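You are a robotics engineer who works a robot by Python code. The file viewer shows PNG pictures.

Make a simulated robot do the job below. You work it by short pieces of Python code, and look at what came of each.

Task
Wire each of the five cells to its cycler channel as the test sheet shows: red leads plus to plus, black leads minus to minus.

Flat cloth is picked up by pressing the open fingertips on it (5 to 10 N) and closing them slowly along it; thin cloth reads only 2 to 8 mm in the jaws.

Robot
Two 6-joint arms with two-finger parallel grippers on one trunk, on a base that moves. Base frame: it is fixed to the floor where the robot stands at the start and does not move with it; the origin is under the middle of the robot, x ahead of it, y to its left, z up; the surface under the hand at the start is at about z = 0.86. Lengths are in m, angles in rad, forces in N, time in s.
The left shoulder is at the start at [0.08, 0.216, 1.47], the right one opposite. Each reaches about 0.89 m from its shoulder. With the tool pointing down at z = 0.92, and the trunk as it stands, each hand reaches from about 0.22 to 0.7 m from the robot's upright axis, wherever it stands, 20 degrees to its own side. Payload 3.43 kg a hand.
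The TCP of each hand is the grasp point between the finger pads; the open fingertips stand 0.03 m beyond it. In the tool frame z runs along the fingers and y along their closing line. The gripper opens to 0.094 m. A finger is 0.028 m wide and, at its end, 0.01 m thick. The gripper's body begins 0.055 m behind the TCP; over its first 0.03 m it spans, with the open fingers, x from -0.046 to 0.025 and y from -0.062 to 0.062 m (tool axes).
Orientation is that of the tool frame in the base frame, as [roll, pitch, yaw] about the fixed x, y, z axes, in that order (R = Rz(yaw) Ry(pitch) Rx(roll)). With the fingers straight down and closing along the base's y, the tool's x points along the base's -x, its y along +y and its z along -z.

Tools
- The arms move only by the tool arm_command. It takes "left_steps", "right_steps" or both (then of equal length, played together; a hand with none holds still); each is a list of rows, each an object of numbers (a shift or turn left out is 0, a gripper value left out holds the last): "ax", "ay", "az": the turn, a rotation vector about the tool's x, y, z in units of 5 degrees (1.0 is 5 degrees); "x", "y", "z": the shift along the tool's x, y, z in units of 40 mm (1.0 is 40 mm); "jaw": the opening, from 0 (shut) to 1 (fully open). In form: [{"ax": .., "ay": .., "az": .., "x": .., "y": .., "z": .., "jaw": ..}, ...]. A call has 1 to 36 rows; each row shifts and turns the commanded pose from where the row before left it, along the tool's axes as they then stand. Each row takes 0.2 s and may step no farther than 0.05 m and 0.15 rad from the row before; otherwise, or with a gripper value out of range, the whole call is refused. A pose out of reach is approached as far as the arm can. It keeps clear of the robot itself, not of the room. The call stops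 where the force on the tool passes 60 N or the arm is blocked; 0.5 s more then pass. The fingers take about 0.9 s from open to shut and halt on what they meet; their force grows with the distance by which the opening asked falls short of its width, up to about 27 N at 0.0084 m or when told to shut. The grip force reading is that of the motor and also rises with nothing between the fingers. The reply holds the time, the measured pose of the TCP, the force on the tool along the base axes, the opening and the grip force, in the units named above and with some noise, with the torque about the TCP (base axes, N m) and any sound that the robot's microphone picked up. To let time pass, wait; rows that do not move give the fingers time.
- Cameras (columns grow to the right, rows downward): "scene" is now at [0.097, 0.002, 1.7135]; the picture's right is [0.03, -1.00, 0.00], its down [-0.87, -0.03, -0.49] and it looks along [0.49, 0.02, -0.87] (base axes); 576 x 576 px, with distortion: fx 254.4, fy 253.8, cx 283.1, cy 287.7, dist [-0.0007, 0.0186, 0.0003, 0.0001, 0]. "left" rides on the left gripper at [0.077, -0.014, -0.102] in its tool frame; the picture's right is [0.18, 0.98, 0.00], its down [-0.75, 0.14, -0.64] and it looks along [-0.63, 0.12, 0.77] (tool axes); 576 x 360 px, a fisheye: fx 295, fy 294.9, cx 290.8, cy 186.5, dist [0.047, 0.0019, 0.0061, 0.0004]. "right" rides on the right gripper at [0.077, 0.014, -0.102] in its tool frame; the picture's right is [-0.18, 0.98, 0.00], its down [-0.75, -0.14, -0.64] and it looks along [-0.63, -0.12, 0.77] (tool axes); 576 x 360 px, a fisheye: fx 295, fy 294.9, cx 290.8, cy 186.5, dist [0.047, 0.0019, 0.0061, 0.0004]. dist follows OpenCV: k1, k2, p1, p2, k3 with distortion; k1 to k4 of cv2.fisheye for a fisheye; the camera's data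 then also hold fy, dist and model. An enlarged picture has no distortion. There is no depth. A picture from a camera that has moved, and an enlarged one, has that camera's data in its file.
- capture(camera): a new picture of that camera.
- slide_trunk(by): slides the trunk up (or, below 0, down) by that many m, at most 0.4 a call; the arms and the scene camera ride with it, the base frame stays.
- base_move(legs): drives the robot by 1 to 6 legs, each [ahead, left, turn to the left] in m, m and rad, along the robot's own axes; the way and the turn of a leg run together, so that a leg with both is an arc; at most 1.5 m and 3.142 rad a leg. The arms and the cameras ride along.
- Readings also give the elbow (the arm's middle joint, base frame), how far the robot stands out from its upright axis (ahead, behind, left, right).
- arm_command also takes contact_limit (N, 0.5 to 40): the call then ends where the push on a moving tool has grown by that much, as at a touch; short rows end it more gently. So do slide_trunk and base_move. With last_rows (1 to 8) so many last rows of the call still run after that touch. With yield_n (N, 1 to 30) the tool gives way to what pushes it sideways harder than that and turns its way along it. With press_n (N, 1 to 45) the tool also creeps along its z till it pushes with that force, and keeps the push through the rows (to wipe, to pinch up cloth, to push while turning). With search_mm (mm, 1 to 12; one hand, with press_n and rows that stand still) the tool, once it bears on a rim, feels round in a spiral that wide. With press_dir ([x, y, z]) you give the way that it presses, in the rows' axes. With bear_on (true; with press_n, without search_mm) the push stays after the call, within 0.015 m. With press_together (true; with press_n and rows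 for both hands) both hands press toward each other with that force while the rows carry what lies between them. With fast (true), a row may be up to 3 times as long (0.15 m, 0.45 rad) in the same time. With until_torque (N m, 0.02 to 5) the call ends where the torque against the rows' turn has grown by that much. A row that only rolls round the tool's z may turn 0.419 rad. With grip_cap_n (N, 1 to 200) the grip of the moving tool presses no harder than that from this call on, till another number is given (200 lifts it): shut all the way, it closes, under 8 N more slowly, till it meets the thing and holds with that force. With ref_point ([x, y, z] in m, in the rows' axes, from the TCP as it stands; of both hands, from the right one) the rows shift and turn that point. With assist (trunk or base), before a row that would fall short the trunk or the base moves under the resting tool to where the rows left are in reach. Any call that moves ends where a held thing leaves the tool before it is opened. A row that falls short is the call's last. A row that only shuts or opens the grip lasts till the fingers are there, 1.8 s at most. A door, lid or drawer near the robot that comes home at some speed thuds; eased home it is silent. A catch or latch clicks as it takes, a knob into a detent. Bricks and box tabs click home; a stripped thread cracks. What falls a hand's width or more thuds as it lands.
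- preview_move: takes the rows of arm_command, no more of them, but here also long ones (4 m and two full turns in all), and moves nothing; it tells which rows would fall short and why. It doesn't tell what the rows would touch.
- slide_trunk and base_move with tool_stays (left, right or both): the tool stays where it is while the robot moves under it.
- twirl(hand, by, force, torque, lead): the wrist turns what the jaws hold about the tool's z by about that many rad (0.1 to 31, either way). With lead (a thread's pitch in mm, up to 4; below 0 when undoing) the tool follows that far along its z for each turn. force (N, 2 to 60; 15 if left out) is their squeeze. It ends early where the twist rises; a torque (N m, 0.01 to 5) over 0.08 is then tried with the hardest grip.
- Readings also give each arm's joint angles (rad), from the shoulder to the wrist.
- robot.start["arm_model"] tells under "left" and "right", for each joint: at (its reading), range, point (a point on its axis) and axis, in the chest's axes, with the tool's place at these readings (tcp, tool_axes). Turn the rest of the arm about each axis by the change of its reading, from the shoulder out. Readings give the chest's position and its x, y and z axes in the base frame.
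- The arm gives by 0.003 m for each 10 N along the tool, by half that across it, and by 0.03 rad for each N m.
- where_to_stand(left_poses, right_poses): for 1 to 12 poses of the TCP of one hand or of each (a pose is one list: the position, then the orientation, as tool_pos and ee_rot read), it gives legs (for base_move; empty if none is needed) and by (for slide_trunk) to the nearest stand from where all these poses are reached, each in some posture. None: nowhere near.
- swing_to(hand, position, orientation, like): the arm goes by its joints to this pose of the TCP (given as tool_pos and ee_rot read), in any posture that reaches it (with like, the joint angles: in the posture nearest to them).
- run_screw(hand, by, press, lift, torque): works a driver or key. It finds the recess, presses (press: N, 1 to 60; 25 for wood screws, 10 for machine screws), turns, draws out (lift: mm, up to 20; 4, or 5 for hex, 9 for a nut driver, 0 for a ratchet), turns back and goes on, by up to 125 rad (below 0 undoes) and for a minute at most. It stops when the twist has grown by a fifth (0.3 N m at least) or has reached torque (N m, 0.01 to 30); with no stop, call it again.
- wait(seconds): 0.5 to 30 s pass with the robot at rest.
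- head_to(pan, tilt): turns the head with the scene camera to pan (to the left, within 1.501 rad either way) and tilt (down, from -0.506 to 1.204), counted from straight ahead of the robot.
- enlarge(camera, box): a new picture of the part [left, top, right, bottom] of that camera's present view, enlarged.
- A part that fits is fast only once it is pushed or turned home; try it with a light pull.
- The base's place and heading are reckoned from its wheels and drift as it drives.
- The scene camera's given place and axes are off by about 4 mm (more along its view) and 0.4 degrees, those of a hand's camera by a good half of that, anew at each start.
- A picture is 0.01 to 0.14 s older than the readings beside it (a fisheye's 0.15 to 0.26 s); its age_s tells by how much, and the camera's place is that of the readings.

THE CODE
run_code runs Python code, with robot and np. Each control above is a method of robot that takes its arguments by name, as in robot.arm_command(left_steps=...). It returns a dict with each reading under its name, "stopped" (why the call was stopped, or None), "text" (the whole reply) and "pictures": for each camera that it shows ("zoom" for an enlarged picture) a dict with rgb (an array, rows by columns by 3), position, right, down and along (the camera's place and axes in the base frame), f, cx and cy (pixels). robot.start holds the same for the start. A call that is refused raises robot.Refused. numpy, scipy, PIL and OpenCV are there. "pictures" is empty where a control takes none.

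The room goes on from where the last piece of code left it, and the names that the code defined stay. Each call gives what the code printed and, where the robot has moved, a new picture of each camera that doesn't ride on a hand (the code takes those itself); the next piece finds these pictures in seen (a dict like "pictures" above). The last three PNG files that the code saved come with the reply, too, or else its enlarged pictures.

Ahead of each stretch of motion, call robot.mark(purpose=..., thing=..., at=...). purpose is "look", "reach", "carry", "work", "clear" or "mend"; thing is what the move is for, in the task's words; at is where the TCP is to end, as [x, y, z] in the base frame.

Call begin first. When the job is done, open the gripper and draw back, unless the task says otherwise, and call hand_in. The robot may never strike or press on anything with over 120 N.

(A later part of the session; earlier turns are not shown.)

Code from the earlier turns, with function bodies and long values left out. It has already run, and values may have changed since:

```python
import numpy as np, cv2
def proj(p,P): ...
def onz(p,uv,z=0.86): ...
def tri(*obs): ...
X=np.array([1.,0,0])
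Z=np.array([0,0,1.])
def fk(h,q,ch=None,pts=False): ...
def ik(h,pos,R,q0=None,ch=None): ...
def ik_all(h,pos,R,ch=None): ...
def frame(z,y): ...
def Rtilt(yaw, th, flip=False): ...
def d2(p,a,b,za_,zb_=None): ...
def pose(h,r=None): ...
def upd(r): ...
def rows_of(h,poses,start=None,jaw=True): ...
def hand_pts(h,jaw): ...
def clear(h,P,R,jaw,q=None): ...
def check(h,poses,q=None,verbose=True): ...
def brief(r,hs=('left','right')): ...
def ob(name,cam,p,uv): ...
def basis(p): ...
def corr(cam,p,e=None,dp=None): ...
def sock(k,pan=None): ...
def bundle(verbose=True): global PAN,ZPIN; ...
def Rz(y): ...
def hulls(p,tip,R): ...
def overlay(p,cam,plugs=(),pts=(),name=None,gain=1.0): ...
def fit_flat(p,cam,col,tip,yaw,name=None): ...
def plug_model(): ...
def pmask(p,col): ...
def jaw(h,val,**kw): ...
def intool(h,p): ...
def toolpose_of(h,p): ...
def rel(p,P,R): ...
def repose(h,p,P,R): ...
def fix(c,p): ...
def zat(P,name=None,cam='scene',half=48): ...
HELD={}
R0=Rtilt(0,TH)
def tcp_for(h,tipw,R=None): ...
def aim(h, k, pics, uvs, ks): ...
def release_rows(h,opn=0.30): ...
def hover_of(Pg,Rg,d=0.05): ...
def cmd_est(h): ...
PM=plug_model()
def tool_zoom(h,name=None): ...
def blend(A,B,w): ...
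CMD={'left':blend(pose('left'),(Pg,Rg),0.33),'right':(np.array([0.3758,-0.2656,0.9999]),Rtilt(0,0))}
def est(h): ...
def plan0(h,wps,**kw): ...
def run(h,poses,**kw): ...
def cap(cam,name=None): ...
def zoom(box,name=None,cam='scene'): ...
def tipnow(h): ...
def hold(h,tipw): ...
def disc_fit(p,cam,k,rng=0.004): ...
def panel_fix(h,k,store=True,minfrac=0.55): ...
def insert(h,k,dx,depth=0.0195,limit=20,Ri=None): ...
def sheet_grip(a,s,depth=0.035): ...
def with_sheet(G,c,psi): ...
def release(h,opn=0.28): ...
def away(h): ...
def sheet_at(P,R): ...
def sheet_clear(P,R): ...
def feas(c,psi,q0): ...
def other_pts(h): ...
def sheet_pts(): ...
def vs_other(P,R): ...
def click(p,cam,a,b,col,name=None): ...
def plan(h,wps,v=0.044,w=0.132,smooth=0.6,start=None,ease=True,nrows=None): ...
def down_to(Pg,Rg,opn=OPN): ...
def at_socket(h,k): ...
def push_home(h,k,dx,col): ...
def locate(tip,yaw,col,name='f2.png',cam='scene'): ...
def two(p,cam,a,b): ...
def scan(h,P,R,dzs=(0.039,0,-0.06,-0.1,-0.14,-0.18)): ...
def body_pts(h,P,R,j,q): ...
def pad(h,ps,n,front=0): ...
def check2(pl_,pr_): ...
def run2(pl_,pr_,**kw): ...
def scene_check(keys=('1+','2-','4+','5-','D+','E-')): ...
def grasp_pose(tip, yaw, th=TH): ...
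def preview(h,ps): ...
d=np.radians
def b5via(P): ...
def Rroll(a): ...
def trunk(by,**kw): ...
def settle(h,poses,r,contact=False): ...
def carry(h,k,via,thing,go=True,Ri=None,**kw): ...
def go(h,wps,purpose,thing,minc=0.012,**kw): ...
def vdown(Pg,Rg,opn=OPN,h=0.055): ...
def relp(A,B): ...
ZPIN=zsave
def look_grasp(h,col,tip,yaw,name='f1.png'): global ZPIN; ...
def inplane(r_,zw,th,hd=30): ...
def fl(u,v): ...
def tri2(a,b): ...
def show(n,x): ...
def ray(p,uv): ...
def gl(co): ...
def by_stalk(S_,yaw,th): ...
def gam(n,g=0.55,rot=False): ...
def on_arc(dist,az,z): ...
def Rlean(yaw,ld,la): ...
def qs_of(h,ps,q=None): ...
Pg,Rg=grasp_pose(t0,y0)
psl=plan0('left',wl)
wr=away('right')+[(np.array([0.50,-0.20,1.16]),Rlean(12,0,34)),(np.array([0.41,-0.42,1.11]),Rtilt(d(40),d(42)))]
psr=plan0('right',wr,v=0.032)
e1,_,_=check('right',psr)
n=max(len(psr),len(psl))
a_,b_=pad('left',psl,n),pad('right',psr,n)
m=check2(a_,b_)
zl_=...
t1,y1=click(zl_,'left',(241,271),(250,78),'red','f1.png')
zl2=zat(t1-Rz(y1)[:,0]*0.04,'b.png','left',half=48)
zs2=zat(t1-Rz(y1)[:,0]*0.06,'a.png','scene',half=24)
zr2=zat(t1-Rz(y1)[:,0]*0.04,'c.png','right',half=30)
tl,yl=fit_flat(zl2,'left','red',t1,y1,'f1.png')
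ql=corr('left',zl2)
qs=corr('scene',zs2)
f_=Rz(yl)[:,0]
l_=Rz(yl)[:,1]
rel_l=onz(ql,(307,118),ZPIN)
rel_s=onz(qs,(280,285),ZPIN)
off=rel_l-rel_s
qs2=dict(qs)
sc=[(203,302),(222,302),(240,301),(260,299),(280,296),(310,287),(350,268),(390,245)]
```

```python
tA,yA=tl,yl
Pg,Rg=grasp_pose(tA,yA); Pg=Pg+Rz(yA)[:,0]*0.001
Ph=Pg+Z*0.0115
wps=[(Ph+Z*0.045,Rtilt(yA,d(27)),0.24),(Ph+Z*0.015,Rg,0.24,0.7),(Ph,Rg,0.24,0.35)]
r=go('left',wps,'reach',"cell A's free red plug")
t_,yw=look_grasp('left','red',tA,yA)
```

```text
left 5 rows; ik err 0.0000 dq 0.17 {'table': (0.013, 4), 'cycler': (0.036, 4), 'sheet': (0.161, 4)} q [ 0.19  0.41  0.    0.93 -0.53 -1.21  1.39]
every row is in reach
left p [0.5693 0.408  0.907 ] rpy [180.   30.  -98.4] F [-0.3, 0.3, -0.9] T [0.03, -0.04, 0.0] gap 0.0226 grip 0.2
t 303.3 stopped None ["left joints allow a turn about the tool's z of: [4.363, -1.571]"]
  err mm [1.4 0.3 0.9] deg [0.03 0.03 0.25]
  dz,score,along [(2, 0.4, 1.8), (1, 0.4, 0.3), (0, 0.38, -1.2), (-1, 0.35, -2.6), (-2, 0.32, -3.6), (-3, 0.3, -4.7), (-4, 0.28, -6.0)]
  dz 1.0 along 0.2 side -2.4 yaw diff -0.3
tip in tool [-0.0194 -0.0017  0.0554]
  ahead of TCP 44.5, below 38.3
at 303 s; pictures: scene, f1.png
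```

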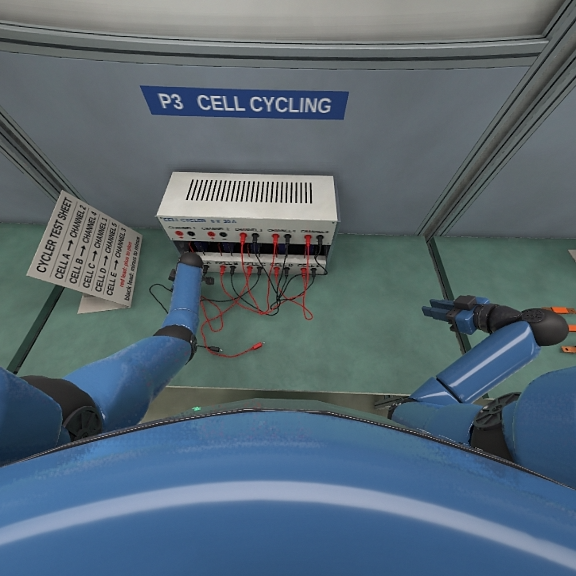

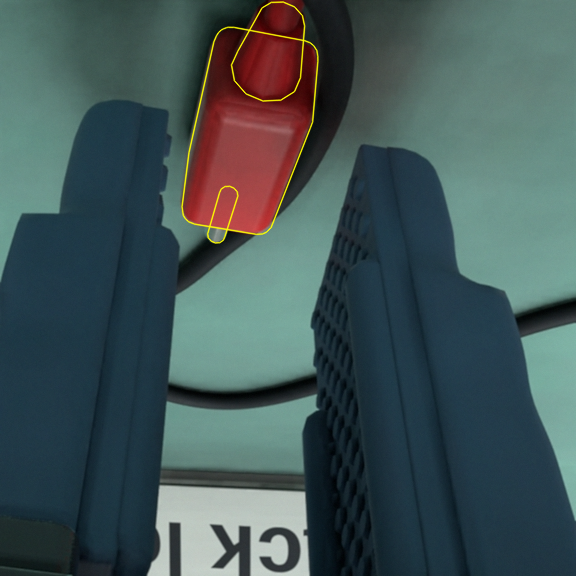

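```python
print([ (m.min(0).round(4),m.max(0).round(4)) for m in PM])
P,R=CMD['left']
P1=P-R[:,1]*0.0020-Z*0.0015
r=run('left',[(P1,R,0.168),(P1,R,0.168)])
t_,yw=look_grasp('left','red',t_,yw)
```

```text
[(array([-0.0452, -0.0068, -0.0068]), array([-0.0142,  0.0068,  0.0068])), (array([-0.055 , -0.0044, -0.0044]), array([-0.0452,  0.0044,  0.0044])), (array([-0.0142, -0.0014, -0.0014]), array([0.    , 0.0014, 0.0014]))]
left p [0.5698 0.4086 0.9048] rpy [180.   30.  -98.4] F [0.6, 0.2, 0.7] T [0.01, 0.03, 0.02] gap 0.0159 grip 0.0
t 304.1 stopped None ["left joints allow a turn about the tool's z of: [4.363, -1.571]"]
  err mm [-0.4  1.1 -0. ] deg [0.02 0.02 0.19]
  dz,score,along [(2, 0.38, 0.7), (1, 0.39, -0.8), (0, 0.38, -2.3), (-1, 0.35, -3.7), (-2, 0.32, -4.8), (-3, 0.3, -6.0), (-4, 0.29, -7.3)]
  dz 0.9 along -0.9 side 0.8 yaw diff 0.8
tip in tool [-0.0207  0.0003  0.0541]
  ahead of TCP 45.0, below 36.5
at 304 s; pictures: scene, f1.png
```

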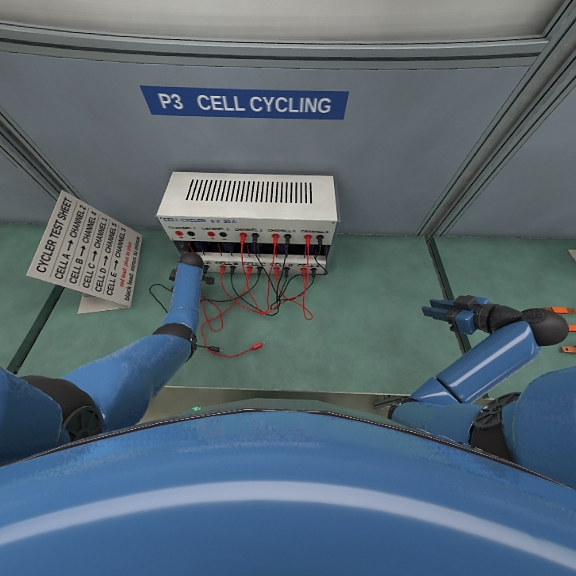

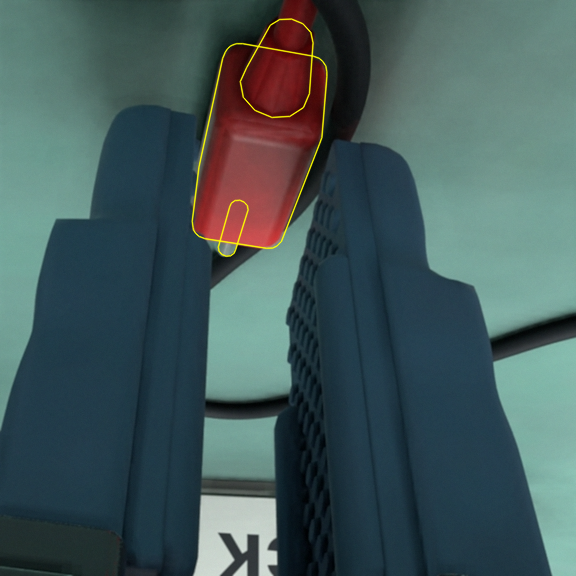

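```python
P,R=CMD['left']
r=run('left',[(P-Z*0.0036,R,0.168),(P-Z*0.0072,R,0.168)],contact_limit=5)
t_,yw=look_grasp('left','red',t_,yw)
```

```text
left p [0.5696 0.407  0.8973] rpy [180.   30.  -98.4] F [0.6, 0.7, 0.2] T [0.02, 0.0, 0.01] gap 0.0159 grip 0.0
t 305.0 stopped None ["left joints allow a turn about the tool's z of: [4.363, -1.571]"]
  err mm [-0.5 -0.8 -0.3] deg [-0.04  0.02  0.14]
  dz,score,along [(2, 0.25, 4.1), (1, 0.29, 2.8), (0, 0.3, 1.2), (-1, 0.3, -0.3), (-2, 0.28, -1.7), (-3, 0.27, -2.7), (-4, 0.27, -3.9)]
  dz -0.5 along 0.6 side 2.3 yaw diff 2.2
tip in tool [-0.024   0.0026  0.049 ]
  ahead of TCP 45.3, below 30.5
at 305 s; pictures: scene, f1.png
```

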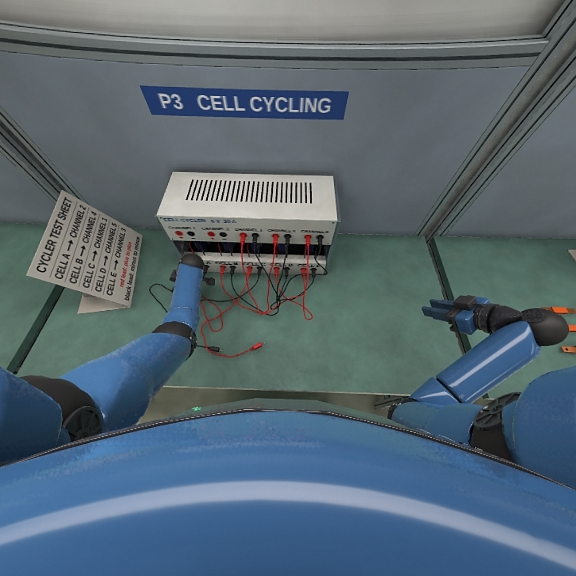

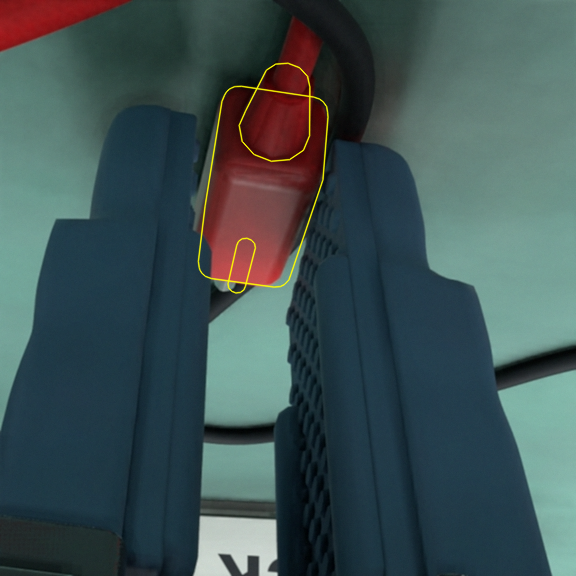

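```python
r=jaw('left',0); HELD['left']=np.array([-0.0244,0,0.048])
h2=tool_zoom('left'); overlay(h2,'left',[(tipnow('left'),est('left')[1]@R0.T)],name='h2.png',gain=1.6)
via=[(Pg+Z*0.035-X*0.003,Rg,None,0.7),(np.array([0.55,0.385,1.02]),Rtilt(d(62),d(27))),(np.array([0.545,0.30,1.11]),Rtilt(d(15),d(29)))]
pre=tcp_for('left',sock('2+')-X*0.012,R0)
ps=plan0('left',via+[(pre-X*0.018+Z*0.002,R0,None,0.8),(pre,R0,None,0.45)],v=0.036); check('left',ps); preview('left',ps); qs_of('left',ps)
```

```text
left p [0.5697 0.407  0.8971] rpy [-180.    30.   -98.3] F [-0.3, -0.1, 0.4] T [0.03, -0.02, 0.02] gap 0.0129 grip 27.4
t 305.8 stopped None ["left joints allow a turn about the tool's z of: [4.363, -1.571]"]
left 15 rows; ik err 0.0000 dq 0.20 {'table': (0.017, 0), 'cycler': (0.029, 14), 'sheet': (0.166, 0)} q [ 0.1   0.29  0.    1.82  0.05 -1.59 -0.09]
every row is in reach
[0.568 0.407 0.91 ] cam [0.562 0.278 0.963] j [ 0.19  0.95 -0.53 -1.22  1.38] 
[0.564 0.405 0.938] cam [0.553 0.276 0.991] j [ 0.19  1.13 -0.49 -1.31  1.27] 
[0.558 0.398 0.97 ] cam [0.534 0.272 1.026] j [ 0.19  1.33 -0.44 -1.39  1.1 ] 
[0.553 0.389 1.002] cam [0.513 0.268 1.06 ] j [ 0.2   1.5  -0.39 -1.46  0.93] 
[0.55  0.378 1.026] cam [0.495 0.263 1.085] j [ 0.19  1.62 -0.34 -1.5   0.79] 
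[0.549 0.365 1.041] cam [0.48  0.258 1.1  ] j [ 0.19  1.71 -0.3  -1.51  0.66] 
[0.548 0.351 1.056] cam [0.466 0.254 1.113] j [ 0.18  1.78 -0.26 -1.53  0.54] 
[0.547 0.338 1.07 ] cam [0.453 0.252 1.127] j [ 0.17  1.85 -0.21 -1.54  0.42] 
[0.546 0.325 1.084] cam [0.441 0.252 1.14 ] j [ 0.16  1.9  -0.15 -1.57  0.3 ] 
[0.546 0.311 1.098] cam [0.432 0.252 1.154] j [ 0.16  1.95 -0.1  -1.59  0.18] 
[0.551 0.297 1.11 ] cam [0.431 0.252 1.165] j [ 0.15  1.98 -0.05 -1.61  0.08] 
[0.567 0.281 1.117] cam [0.442 0.249 1.171] j [ 0.13  1.95 -0.   -1.62  0.01] 
[0.585 0.266 1.123] cam [0.458 0.245 1.176] j [ 0.11  1.91  0.03 -1.61 -0.05] 
[0.602 0.259 1.125] cam [0.474 0.244 1.178] j [ 0.1   1.85  0.05 -1.6  -0.08] 
[0.61  0.258 1.124] cam [0.482 0.244 1.177] j [ 0.1   1.82  0.05 -1.59 -0.09]
at 306 s; pictures: scene, h2.png
```

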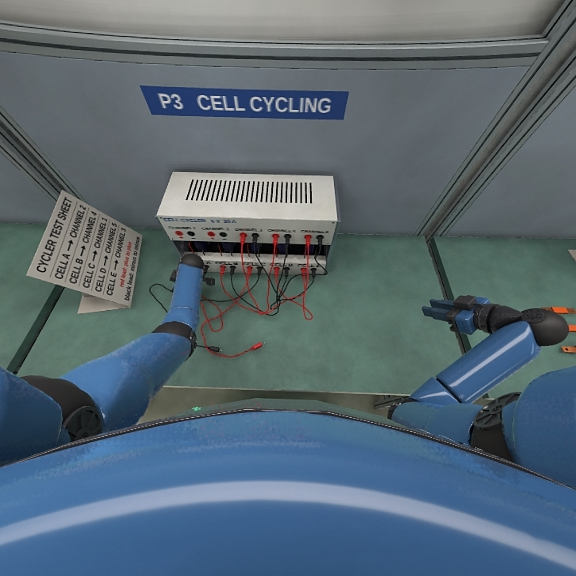

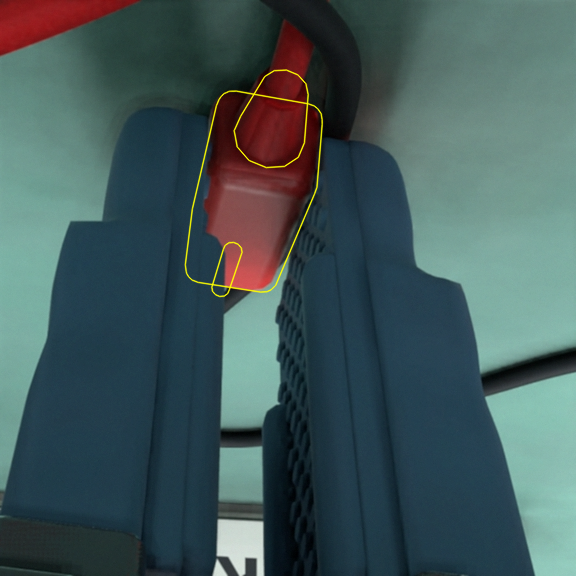

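```python
dx=carry('left','2+',via,"cell A's red lead plug to channel 2 plus",v=0.034)
zs_=zoom([130,235,290,395],'a.png'); gam('a.png',0.8)
```

```text
left 16 rows; ik err 0.0000 dq 0.18 {'table': (0.016, 0), 'cycler': (0.029, 15), 'sheet': (0.165, 0)} q [ 0.1   0.29  0.    1.82  0.05 -1.59 -0.09]
every row is in reach
left p [0.6105 0.2573 1.1243] rpy [179.7  30.2 179.6] F [-1.0, 0.3, -0.3] T [-0.01, -0.01, 0.0] gap 0.0129 grip 27.1
t 309.5 stopped None ["left joints allow a turn about the tool's z of: [2.793, -2.967]"]
  err mm [ 0.1 -0.5 -0.1] deg [ 0.23 -0.2  -0.25]
   1+ [0.15 0.78] seen 1.00
   1- [0.24 0.82] seen 1.00
   2+ [0.24 0.88] seen 0.21
   2- [0.62 0.97] seen 1.00
   3+ [0.77 0.93] seen 0.75
   3- [0.84 0.98] seen 0.75
  tool is off by mm [-0.5  -0.5  -0.65]
  tip-sock mm [-12.4  -0.8  -0.6]
at 310 s; pictures: scene, h1.png, h2.png, a.png
```

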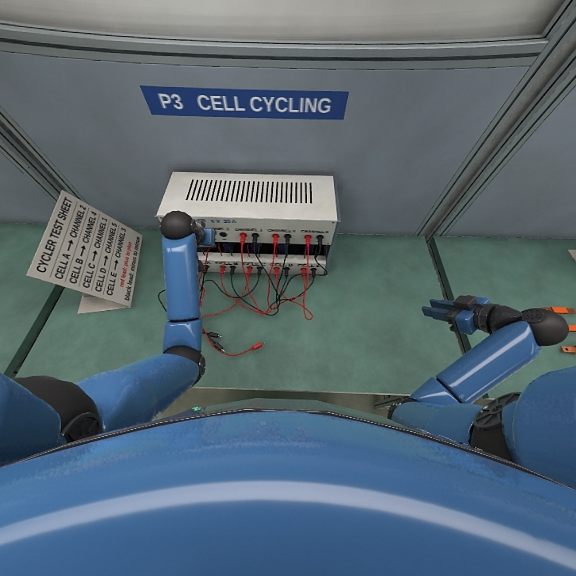

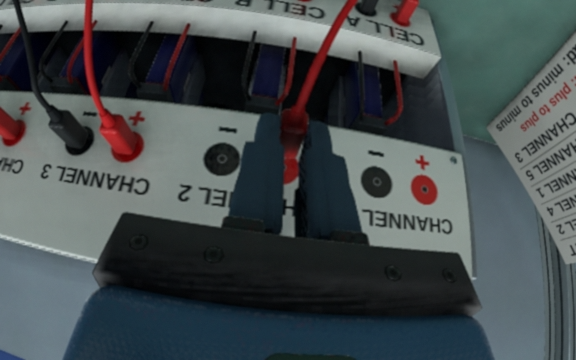

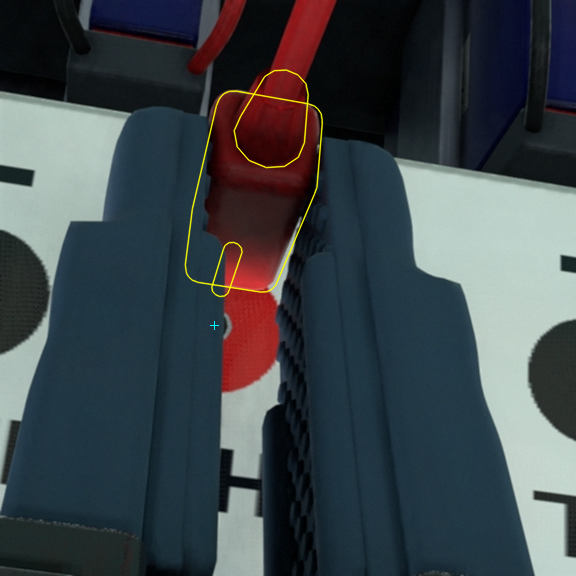

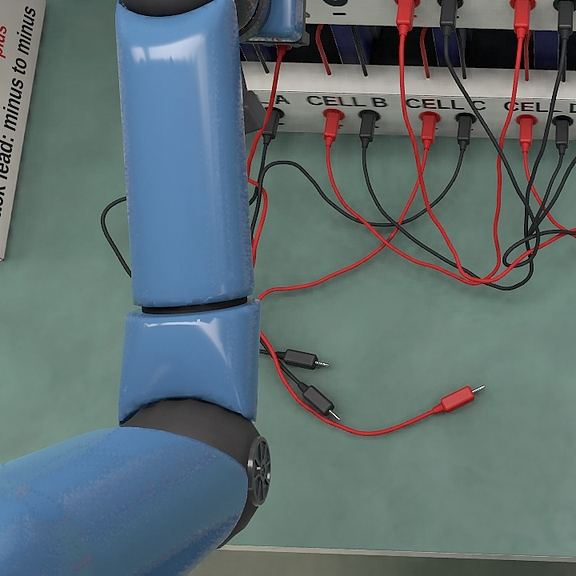

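```python
ok=push_home('left','2+',dx+np.array([0,0.0001,-0.0001]),'red')
zr2=zat(np.array([0.5,0.28,0.9]),'c.png','right',half=55); gam('c.png',0.75,True)
```

```text
left p [0.6355 0.2572 1.1265] rpy [179.7  29.3 179.7] F [-12.4, 0.6, 0.3] T [0.01, 0.35, -0.02] gap 0.0129 grip 27.0
t 311.4 stopped None ["left joints allow a turn about the tool's z of: [2.793, -2.967]", 'heard: snap']
  err mm [-7.8 -1.2  1.4] deg [ 0.17  0.71 -0.07]
  tip-sock mm [12.8 -0.5  1.6]
released: F [-0.5, 0.1, -0.8] gap 0.0267 off [-1.  -0.9  0.2] []
at 312 s; pictures: scene, h3.png, c.png
```

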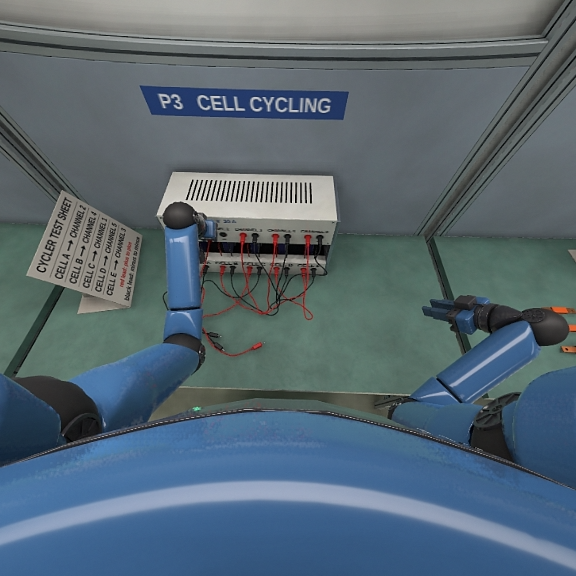

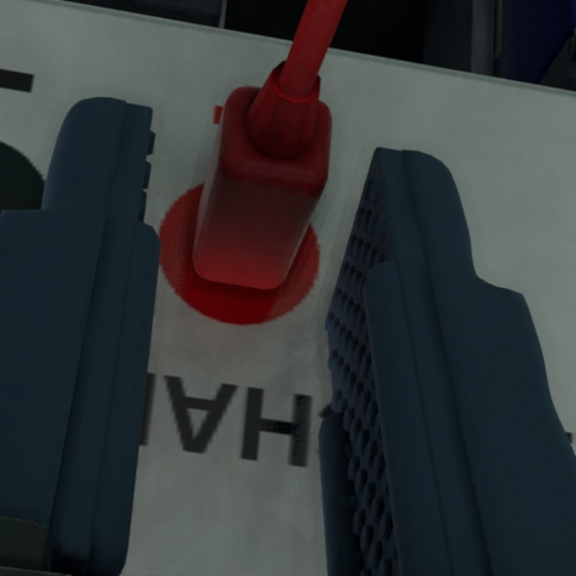

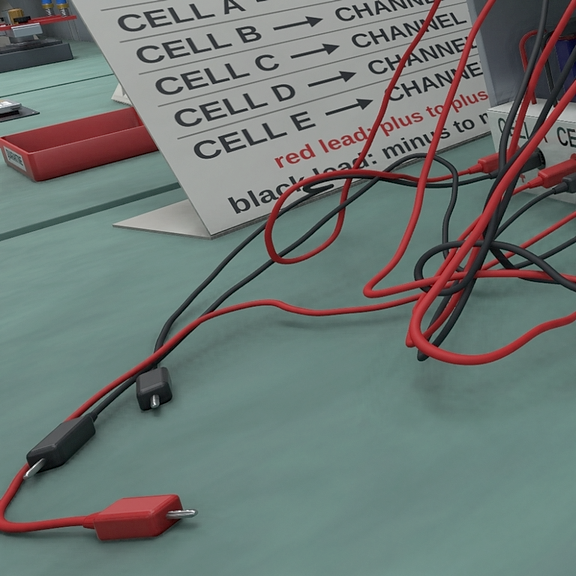

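```python
zs_=zoom([195,305,285,395],'a.png')
qs=corr('scene',zs_); print(proj(qs,np.array([0.37,0.071,ZPIN])))
tC,yC=locate(np.array([0.37,0.071,ZPIN]),d(-68),'red','f1.png')
Pg,Rg=grasp_pose(tC,yC); print(Pg,scan('left',Pg,Rg,(0.039,)))
wps=away('left')+[(np.array([0.50,0.235,1.15]),Rlean(-15,-10,29)),(np.array([0.38,0.14,1.0]),Rtilt(yC+d(6),d(28)))]+vdown(Pg,Rg)
ps=plan0('left',wps); check('left',ps); preview('left',ps); qs_of('left',ps)
```

```text
[446.4653 243.3572]
fit scene tip [0.3732 0.0709 0.8674] yaw -60.9 score 0.43
[0.3508 0.1111 0.8946] ['1.77/-1.16/-1.1']
left 15 rows; ik err 0.0000 dq 0.14 {'table': (0.002, 14), 'cycler': (0.016, 0), 'sheet': (0.398, 0)} q [-0.06 -0.34  0.    1.77  0.47 -1.17 -1.13]
every row is in reach
[0.624 0.258 1.141] cam [0.495 0.244 1.193] j [ 0.1   1.8   0.05 -1.62 -0.08] 
[0.595 0.256 1.164] cam [0.466 0.245 1.216] j [ 0.1   1.94  0.06 -1.72 -0.1 ] 
[0.56  0.249 1.165] cam [0.431 0.247 1.218] j [ 0.11  2.06  0.09 -1.77 -0.17] 
[0.523 0.24  1.155] cam [0.394 0.249 1.209] j [ 0.11  2.16  0.12 -1.79 -0.26] 
[0.493 0.227 1.137] cam [0.366 0.25  1.192] j [ 0.11  2.22  0.17 -1.77 -0.35] 
[0.47  0.211 1.112] cam [0.348 0.25  1.168] j [ 0.1   2.22  0.22 -1.72 -0.46] 
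[0.449 0.195 1.086] cam [0.333 0.248 1.143] j [ 0.09  2.21  0.27 -1.66 -0.57] 
[0.428 0.178 1.06 ] cam [0.32  0.246 1.117] j [ 0.08  2.19  0.32 -1.61 -0.68] 
[0.407 0.162 1.034] cam [0.308 0.242 1.091] j [ 0.05  2.15  0.35 -1.56 -0.8 ] 
[0.387 0.145 1.007] cam [0.298 0.237 1.064] j [ 0.02  2.1   0.39 -1.51 -0.9 ] 
[0.368 0.128 0.978] cam [0.287 0.228 1.033] j [-0.02  2.04  0.42 -1.42 -0.99] 
[0.355 0.115 0.947] cam [0.279 0.219 1.001] j [-0.05  1.96  0.44 -1.32 -1.05] 
[0.351 0.111 0.921] cam [0.276 0.217 0.974] j [-0.06  1.87  0.46 -1.24 -1.09] 
[0.351 0.111 0.902] cam [0.276 0.217 0.955] j [-0.06  1.8   0.47 -1.19 -1.12] 
[0.351 0.111 0.895] cam [0.276 0.217 0.947] j [-0.06  1.77  0.47 -1.17 -1.13]
at 312 s; pictures: scene, a.png, f1.png
```

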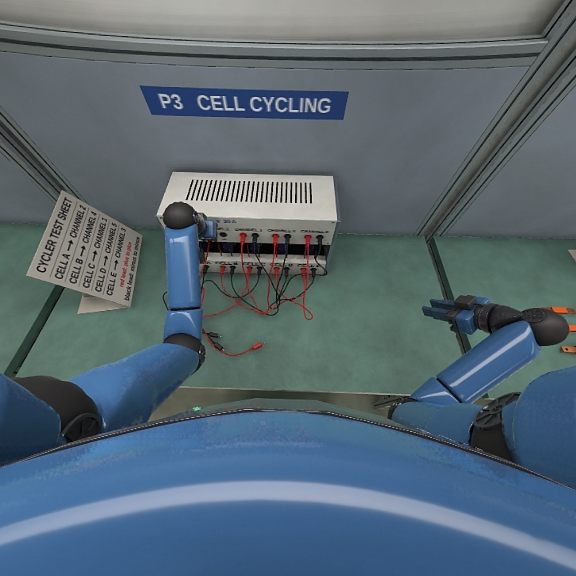

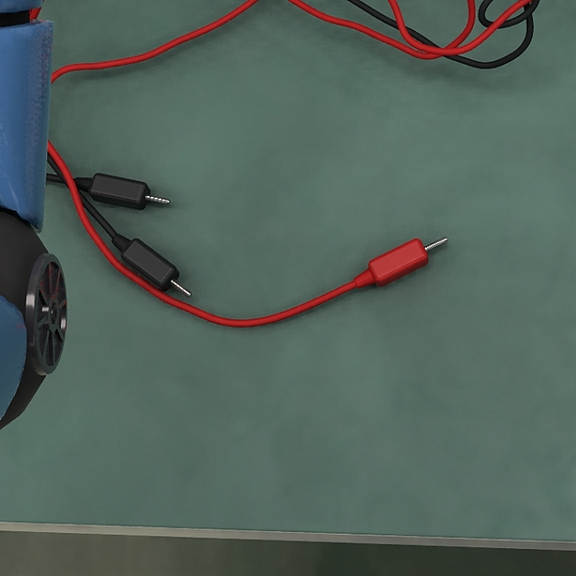

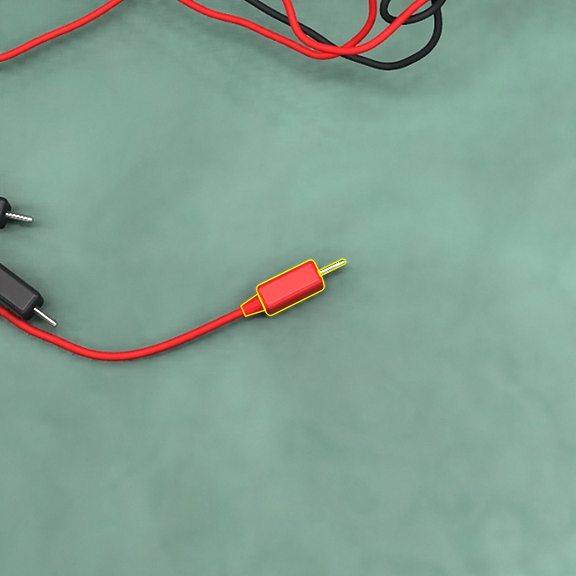

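```python
r=go('left',wps,'reach',"cell C's free red plug")
t_,yw=look_grasp('left','red',tC,yC)
zs_=zoom([140,235,270,365],'a.png'); gam('a.png',0.75)
```

```text
left 15 rows; ik err 0.0000 dq 0.14 {'table': (0.002, 14), 'cycler': (0.016, 0), 'sheet': (0.398, 0)} q [-0.06 -0.34  0.    1.77  0.47 -1.17 -1.13]
every row is in reach
left p [0.3488 0.1126 0.894 ] rpy [-179.8   30.1  119.3] F [-0.2, 0.7, 0.0] T [0.01, 0.01, 0.05] gap 0.0267 grip 0.0
t 315.8 stopped None ["left joints allow a turn about the tool's z of: [1.745, -4.014]"]
  err mm [-2.   1.5 -0.6] deg [-0.21  0.09  0.09]
  dz,score,along [(2, 0.27, 9.2), (1, 0.3, 6.9), (0, 0.35, 4.8), (-1, 0.39, 2.9), (-2, 0.39, 1.1), (-3, 0.37, -0.6), (-4, 0.33, -3.1)]
  dz -1.7 along 1.7 side 0.2 yaw diff -0.1
tip in tool [-0.0252  0.0008  0.0476]
  ahead of TCP 45.7, below 28.5
at 316 s; pictures: scene, f1.png, a.png
```

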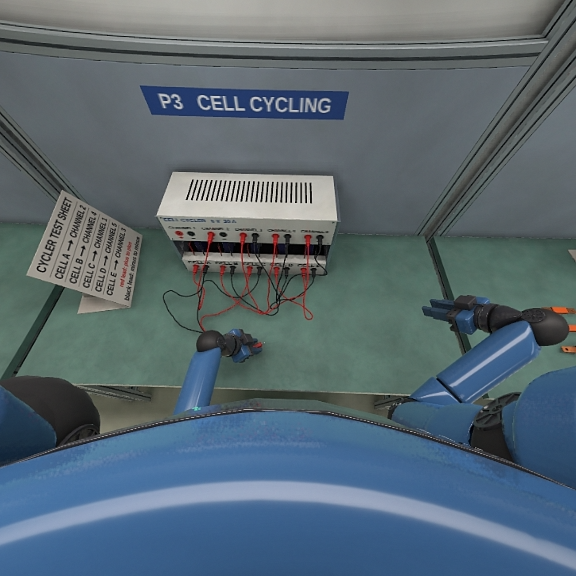

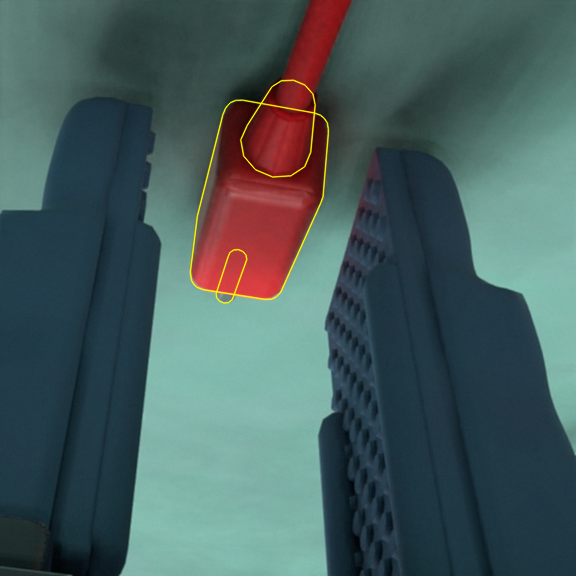

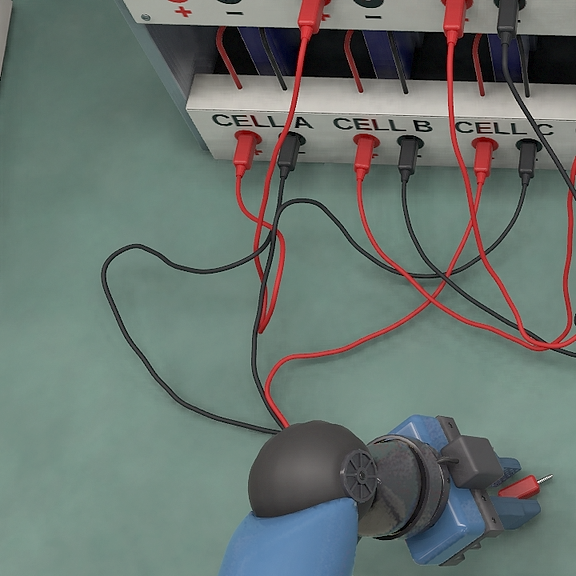

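```python
P,R=CMD['left']
r=run('left',[(P-Z*0.001,R,0.0)])
if r['left_gripper_force']<20: r=jaw('left',0)
HELD['left']=HELD['left']+R.T@(Z*0.001); HELD['left'][1]=0
h2=tool_zoom('left'); overlay(h2,'left',[(tipnow('left'),est('left')[1]@R0.T)],name='h2.png',gain=1.6)
zs2=zoom([180,265,228,313],'a.png'); gam('a.png',0.65)
zr2=zat(np.array([0.53,0.32,0.92]),'c.png','right',half=34); gam('c.png',0.7,True)
```

```text
left p [0.35   0.1105 0.8935] rpy [-179.8   30.1  119.3] F [-0.1, -0.4, 0.7] T [0.0, -0.02, 0.03] gap 0.0129 grip 27.1
t 316.4 stopped None ["left joints allow a turn about the tool's z of: [1.745, -4.014]"]
  err mm [-0.3 -1.   0. ] deg [-0.16  0.07  0.07]
at 316 s; pictures: scene, h2.png, a.png, c.png
```

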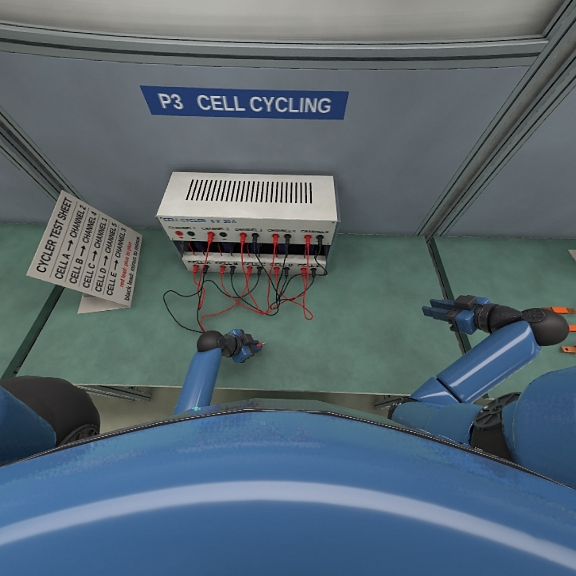

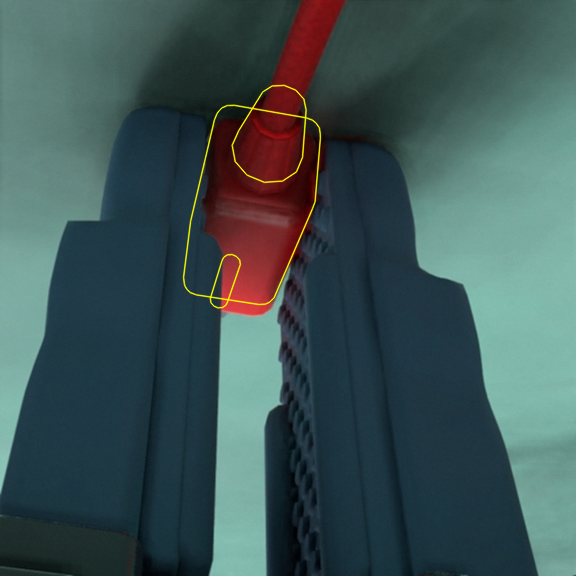

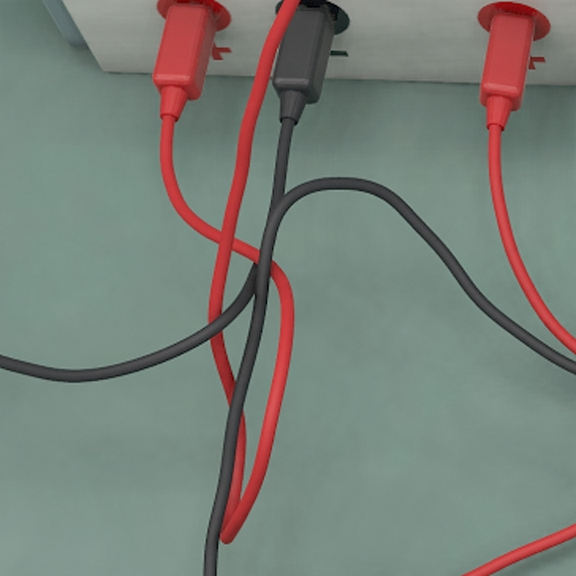

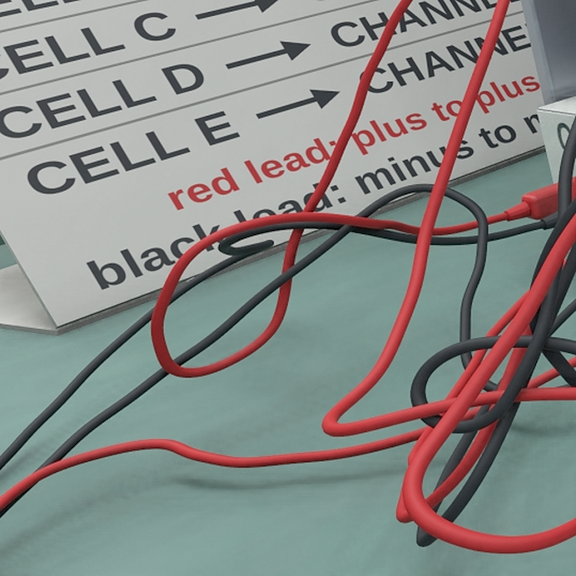

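```python
HELD['left']=HELD['left']+CMD['left'][1].T@(Z*0.0015); HELD['left'][1]=0; print(HELD['left'])
via=[(Pg+Z*0.05,Rg,None,0.8),(np.array([0.385,0.18,1.05]),Rtilt(d(-42),d(30))),(np.array([0.49,0.325,1.13]),Rtilt(d(-8),d(31)))]
pre=tcp_for('left',sock('1+')-X*0.012,R0)
ps=plan0('left',via+[(pre-X*0.018+Z*0.002,R0,None,0.8),(pre,R0,None,0.45)],v=0.038); qs_of('left',ps)
dx=carry('left','1+',via,"cell C's red lead plug to channel 1 plus",v=0.038)
zs_=zoom([150,245,290,385],'a.png'); gam('a.png',0.8)
```

```text
[-0.0265  0.      0.0454]
[0.35  0.111 0.909] cam [0.276 0.217 0.962] j [-0.06  1.83  0.47 -1.21 -1.11] 
[0.352 0.114 0.939] cam [0.276 0.219 0.992] j [-0.05  1.93  0.45 -1.29 -1.06] 
[0.359 0.128 0.969] cam [0.276 0.227 1.022] j [-0.01  2.03  0.44 -1.37 -1.  ] 
[0.369 0.147 1.   ] cam [0.277 0.238 1.053] j [ 0.05  2.12  0.42 -1.44 -0.93] 
[0.379 0.168 1.03 ] cam [0.279 0.25  1.083] j [ 0.11  2.2   0.4  -1.52 -0.86] 
[0.394 0.191 1.054] cam [0.285 0.262 1.107] j [ 0.17  2.24  0.39 -1.59 -0.79] 
[0.413 0.218 1.071] cam [0.297 0.277 1.123] j [ 0.24  2.25  0.37 -1.63 -0.72] 
[0.433 0.247 1.087] cam [0.311 0.291 1.138] j [ 0.29  2.24  0.35 -1.66 -0.64] 
[0.453 0.274 1.102] cam [0.327 0.305 1.153] j [ 0.33  2.22  0.33 -1.69 -0.57] 
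[0.474 0.302 1.117] cam [0.345 0.318 1.168] j [ 0.36  2.19  0.29 -1.71 -0.49] 
[0.496 0.324 1.127] cam [0.366 0.329 1.178] j [ 0.38  2.14  0.26 -1.71 -0.42] 
[0.524 0.338 1.128] cam [0.394 0.337 1.179] j [ 0.37  2.05  0.23 -1.69 -0.38] 
[0.552 0.35  1.126] cam [0.422 0.343 1.178] j [ 0.36  1.95  0.21 -1.66 -0.35] 
[0.579 0.36  1.124] cam [0.45  0.348 1.176] j [ 0.35  1.85  0.19 -1.62 -0.32] 
[0.601 0.365 1.122] cam [0.472 0.351 1.175] j [ 0.34  1.76  0.17 -1.59 -0.3 ] 
[0.61  0.366 1.121] cam [0.481 0.352 1.174] j [ 0.34  1.73  0.17 -1.57 -0.29] 
left 16 rows; ik err 0.0000 dq 0.11 {'table': (0.016, 0), 'cycler': (0.03, 15), 'sheet': (0.294, 14)} q [ 0.34  0.35  0.    1.73  0.17 -1.57 -0.29]
every row is in reach
left p [0.6086 0.3642 1.1212] rpy [-179.8   30.   180. ] F [0.1, 0.5, 0.3] T [-0.01, 0.01, -0.04] gap 0.0128 grip 27.0
t 320.0 stopped None ["left joints allow a turn about the tool's z of: [2.618, -3.316]"]
  err mm [-1.4 -1.4  0.1] deg [-0.18  0.03 -0.14]
   1+ [0.58 0.92] seen 0.18
   1- [1.18 0.88] seen 0.85
   2+ [1.5 0.8] seen 0.75
   2- [2.21 0.92] seen 1.00
  tool is off by mm [-1.45 -1.04 -0.27]
  tip-sock mm [-14.3  -2.   -0.3]
at 320 s; pictures: scene, h1.png, h2.png, a.png
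```

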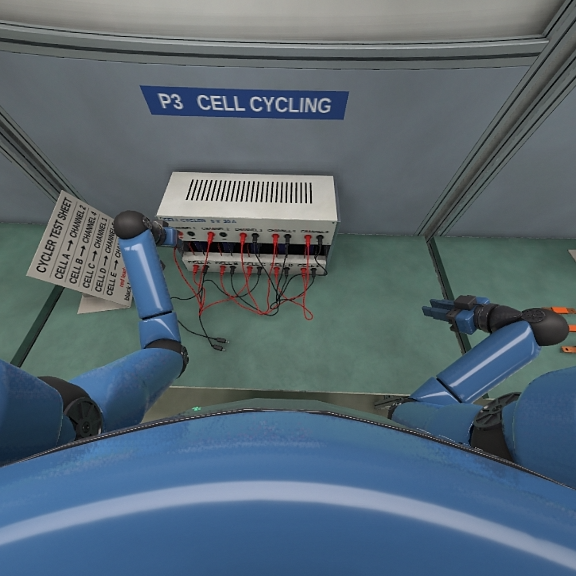

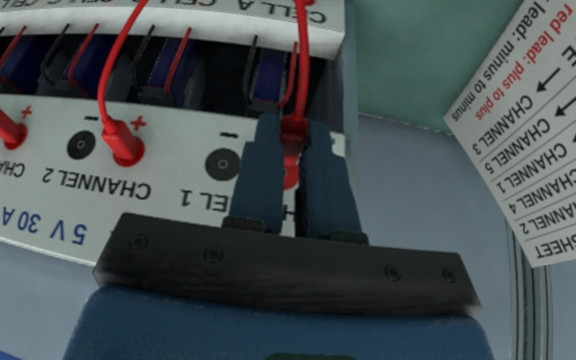

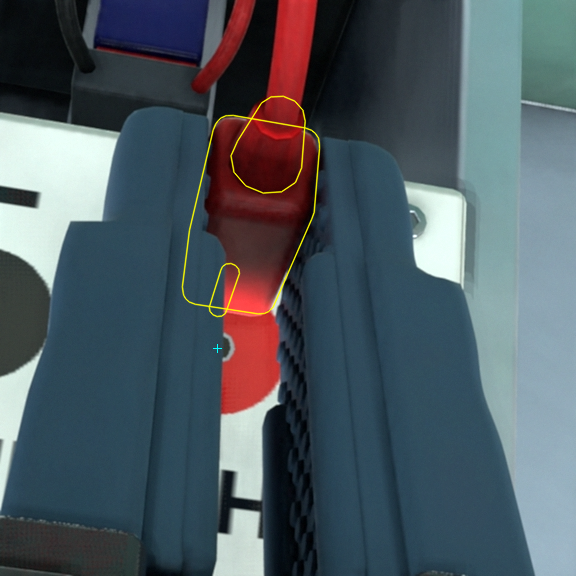

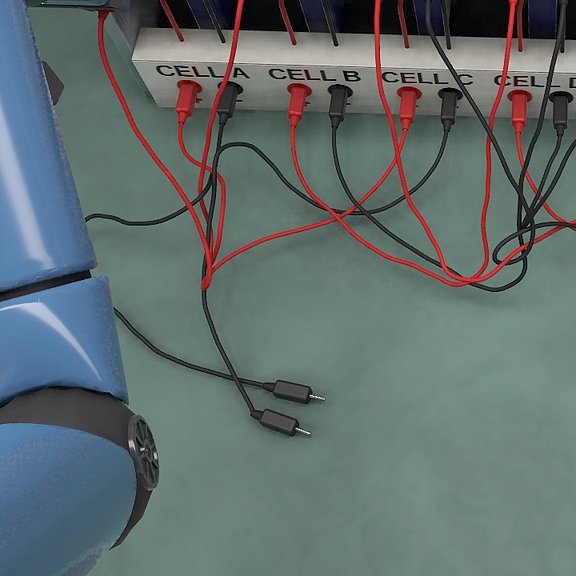

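```python
ok=push_home('left','1+',np.array([-0.9,-0.95,-0.5])*1e-3,'red')
zs_=zoom([180,295,250,365],'a.png'); gam('a.png',0.7)
zr2=zat(np.array([0.45,0.30,0.9]),'c.png','right',half=40); gam('c.png',0.7,True)
```

```text
left p [0.6347 0.3664 1.1217] rpy [-179.7   29.  -180. ] F [-15.8, -1.8, -1.6] T [-0.03, 0.38, -0.08] gap 0.0128 grip 27.1
t 321.6 stopped None ["left joints allow a turn about the tool's z of: [2.618, -3.142]", 'heard: snap']
  err mm [-9.2 -0.7  0.1] deg [-0.18  0.94 -0.06]
  tip-sock mm [12.2  0.6 -0.2]
released: F [-0.2, -0.9, -0.2] gap 0.0268 off [-1.4 -0.7  0.3] []
at 323 s; pictures: scene, h3.png, a.png, c.png
```

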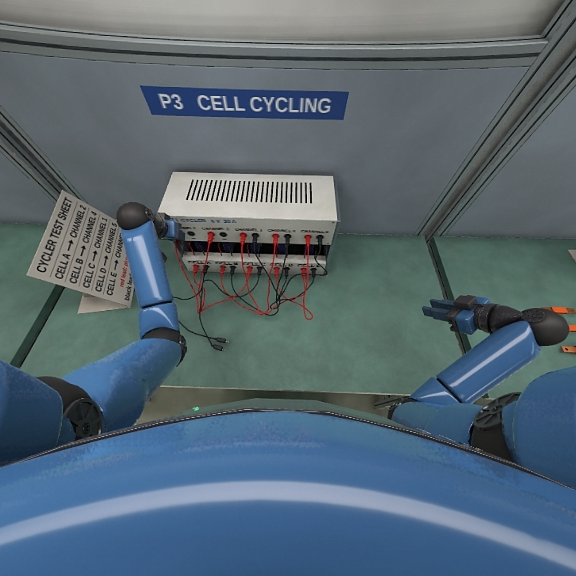

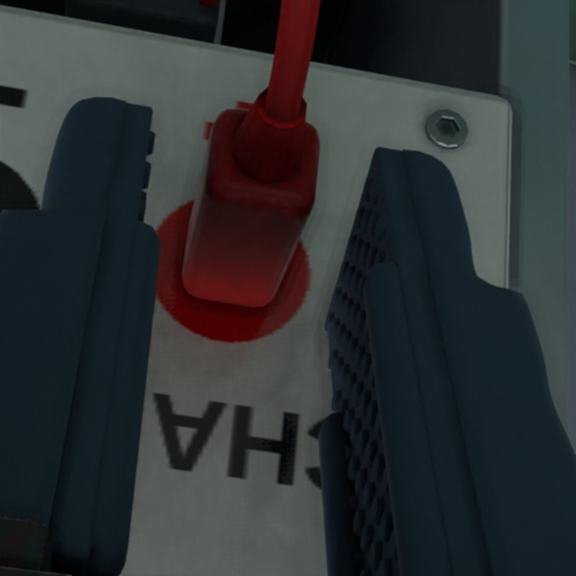

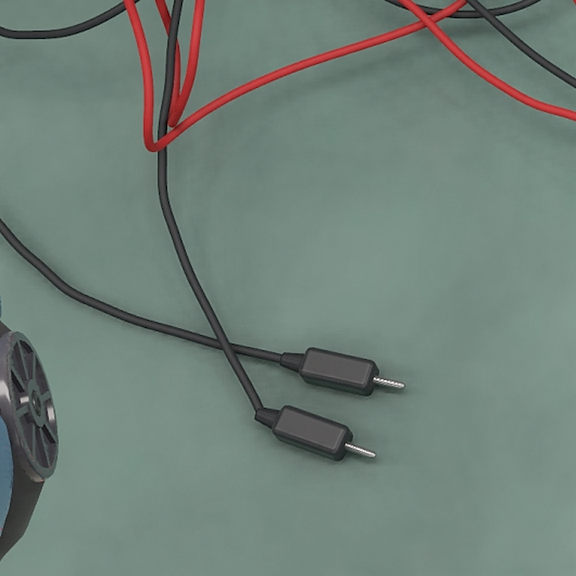

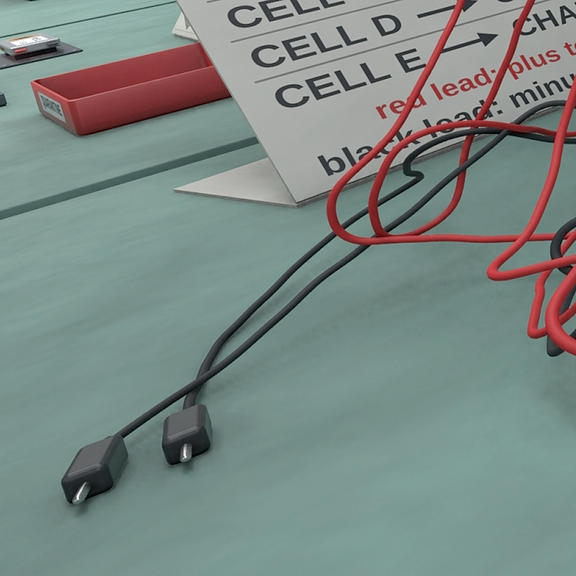

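```python
tB2,yB2=click(zs_,'scene',(375,456),(258,413),'black','f1.png')
tB1,yB1=click(zs_,'scene',(404,386),(282,360),'black','f2.png')
f_=Rz(yB2)[:,0]; l_=Rz(yB2)[:,1]
for s in (0.014,0.03,0.045,0.055,0.07):
    P_=tB1-Rz(yB1)[:,0]*s; print(s,'behind B2 tip %.1f side %.1f'%((tB2-P_)@f_*1e3,(P_-tB2)@l_*1e3))
Pg,Rg=grasp_pose(tB2,yB2); print(Pg,scan('left',Pg,Rg,(0.039,)))
```

```text
fit scene tip [0.3398 0.2063 0.8674] yaw -107.4 score 0.20
fit scene tip [0.37   0.198  0.8674] yaw -101.0 score 0.21
0.014 behind B2 tip 15.0 side 29.8
0.03 behind B2 tip 30.9 side 28.0
0.045 behind B2 tip 45.8 side 26.3
0.055 behind B2 tip 55.7 side 25.2
0.07 behind B2 tip 70.7 side 23.5
[0.3536 0.2502 0.8946] ['1.50/-1.80/-2.3']
at 323 s; pictures: f1.png, f2.png
```

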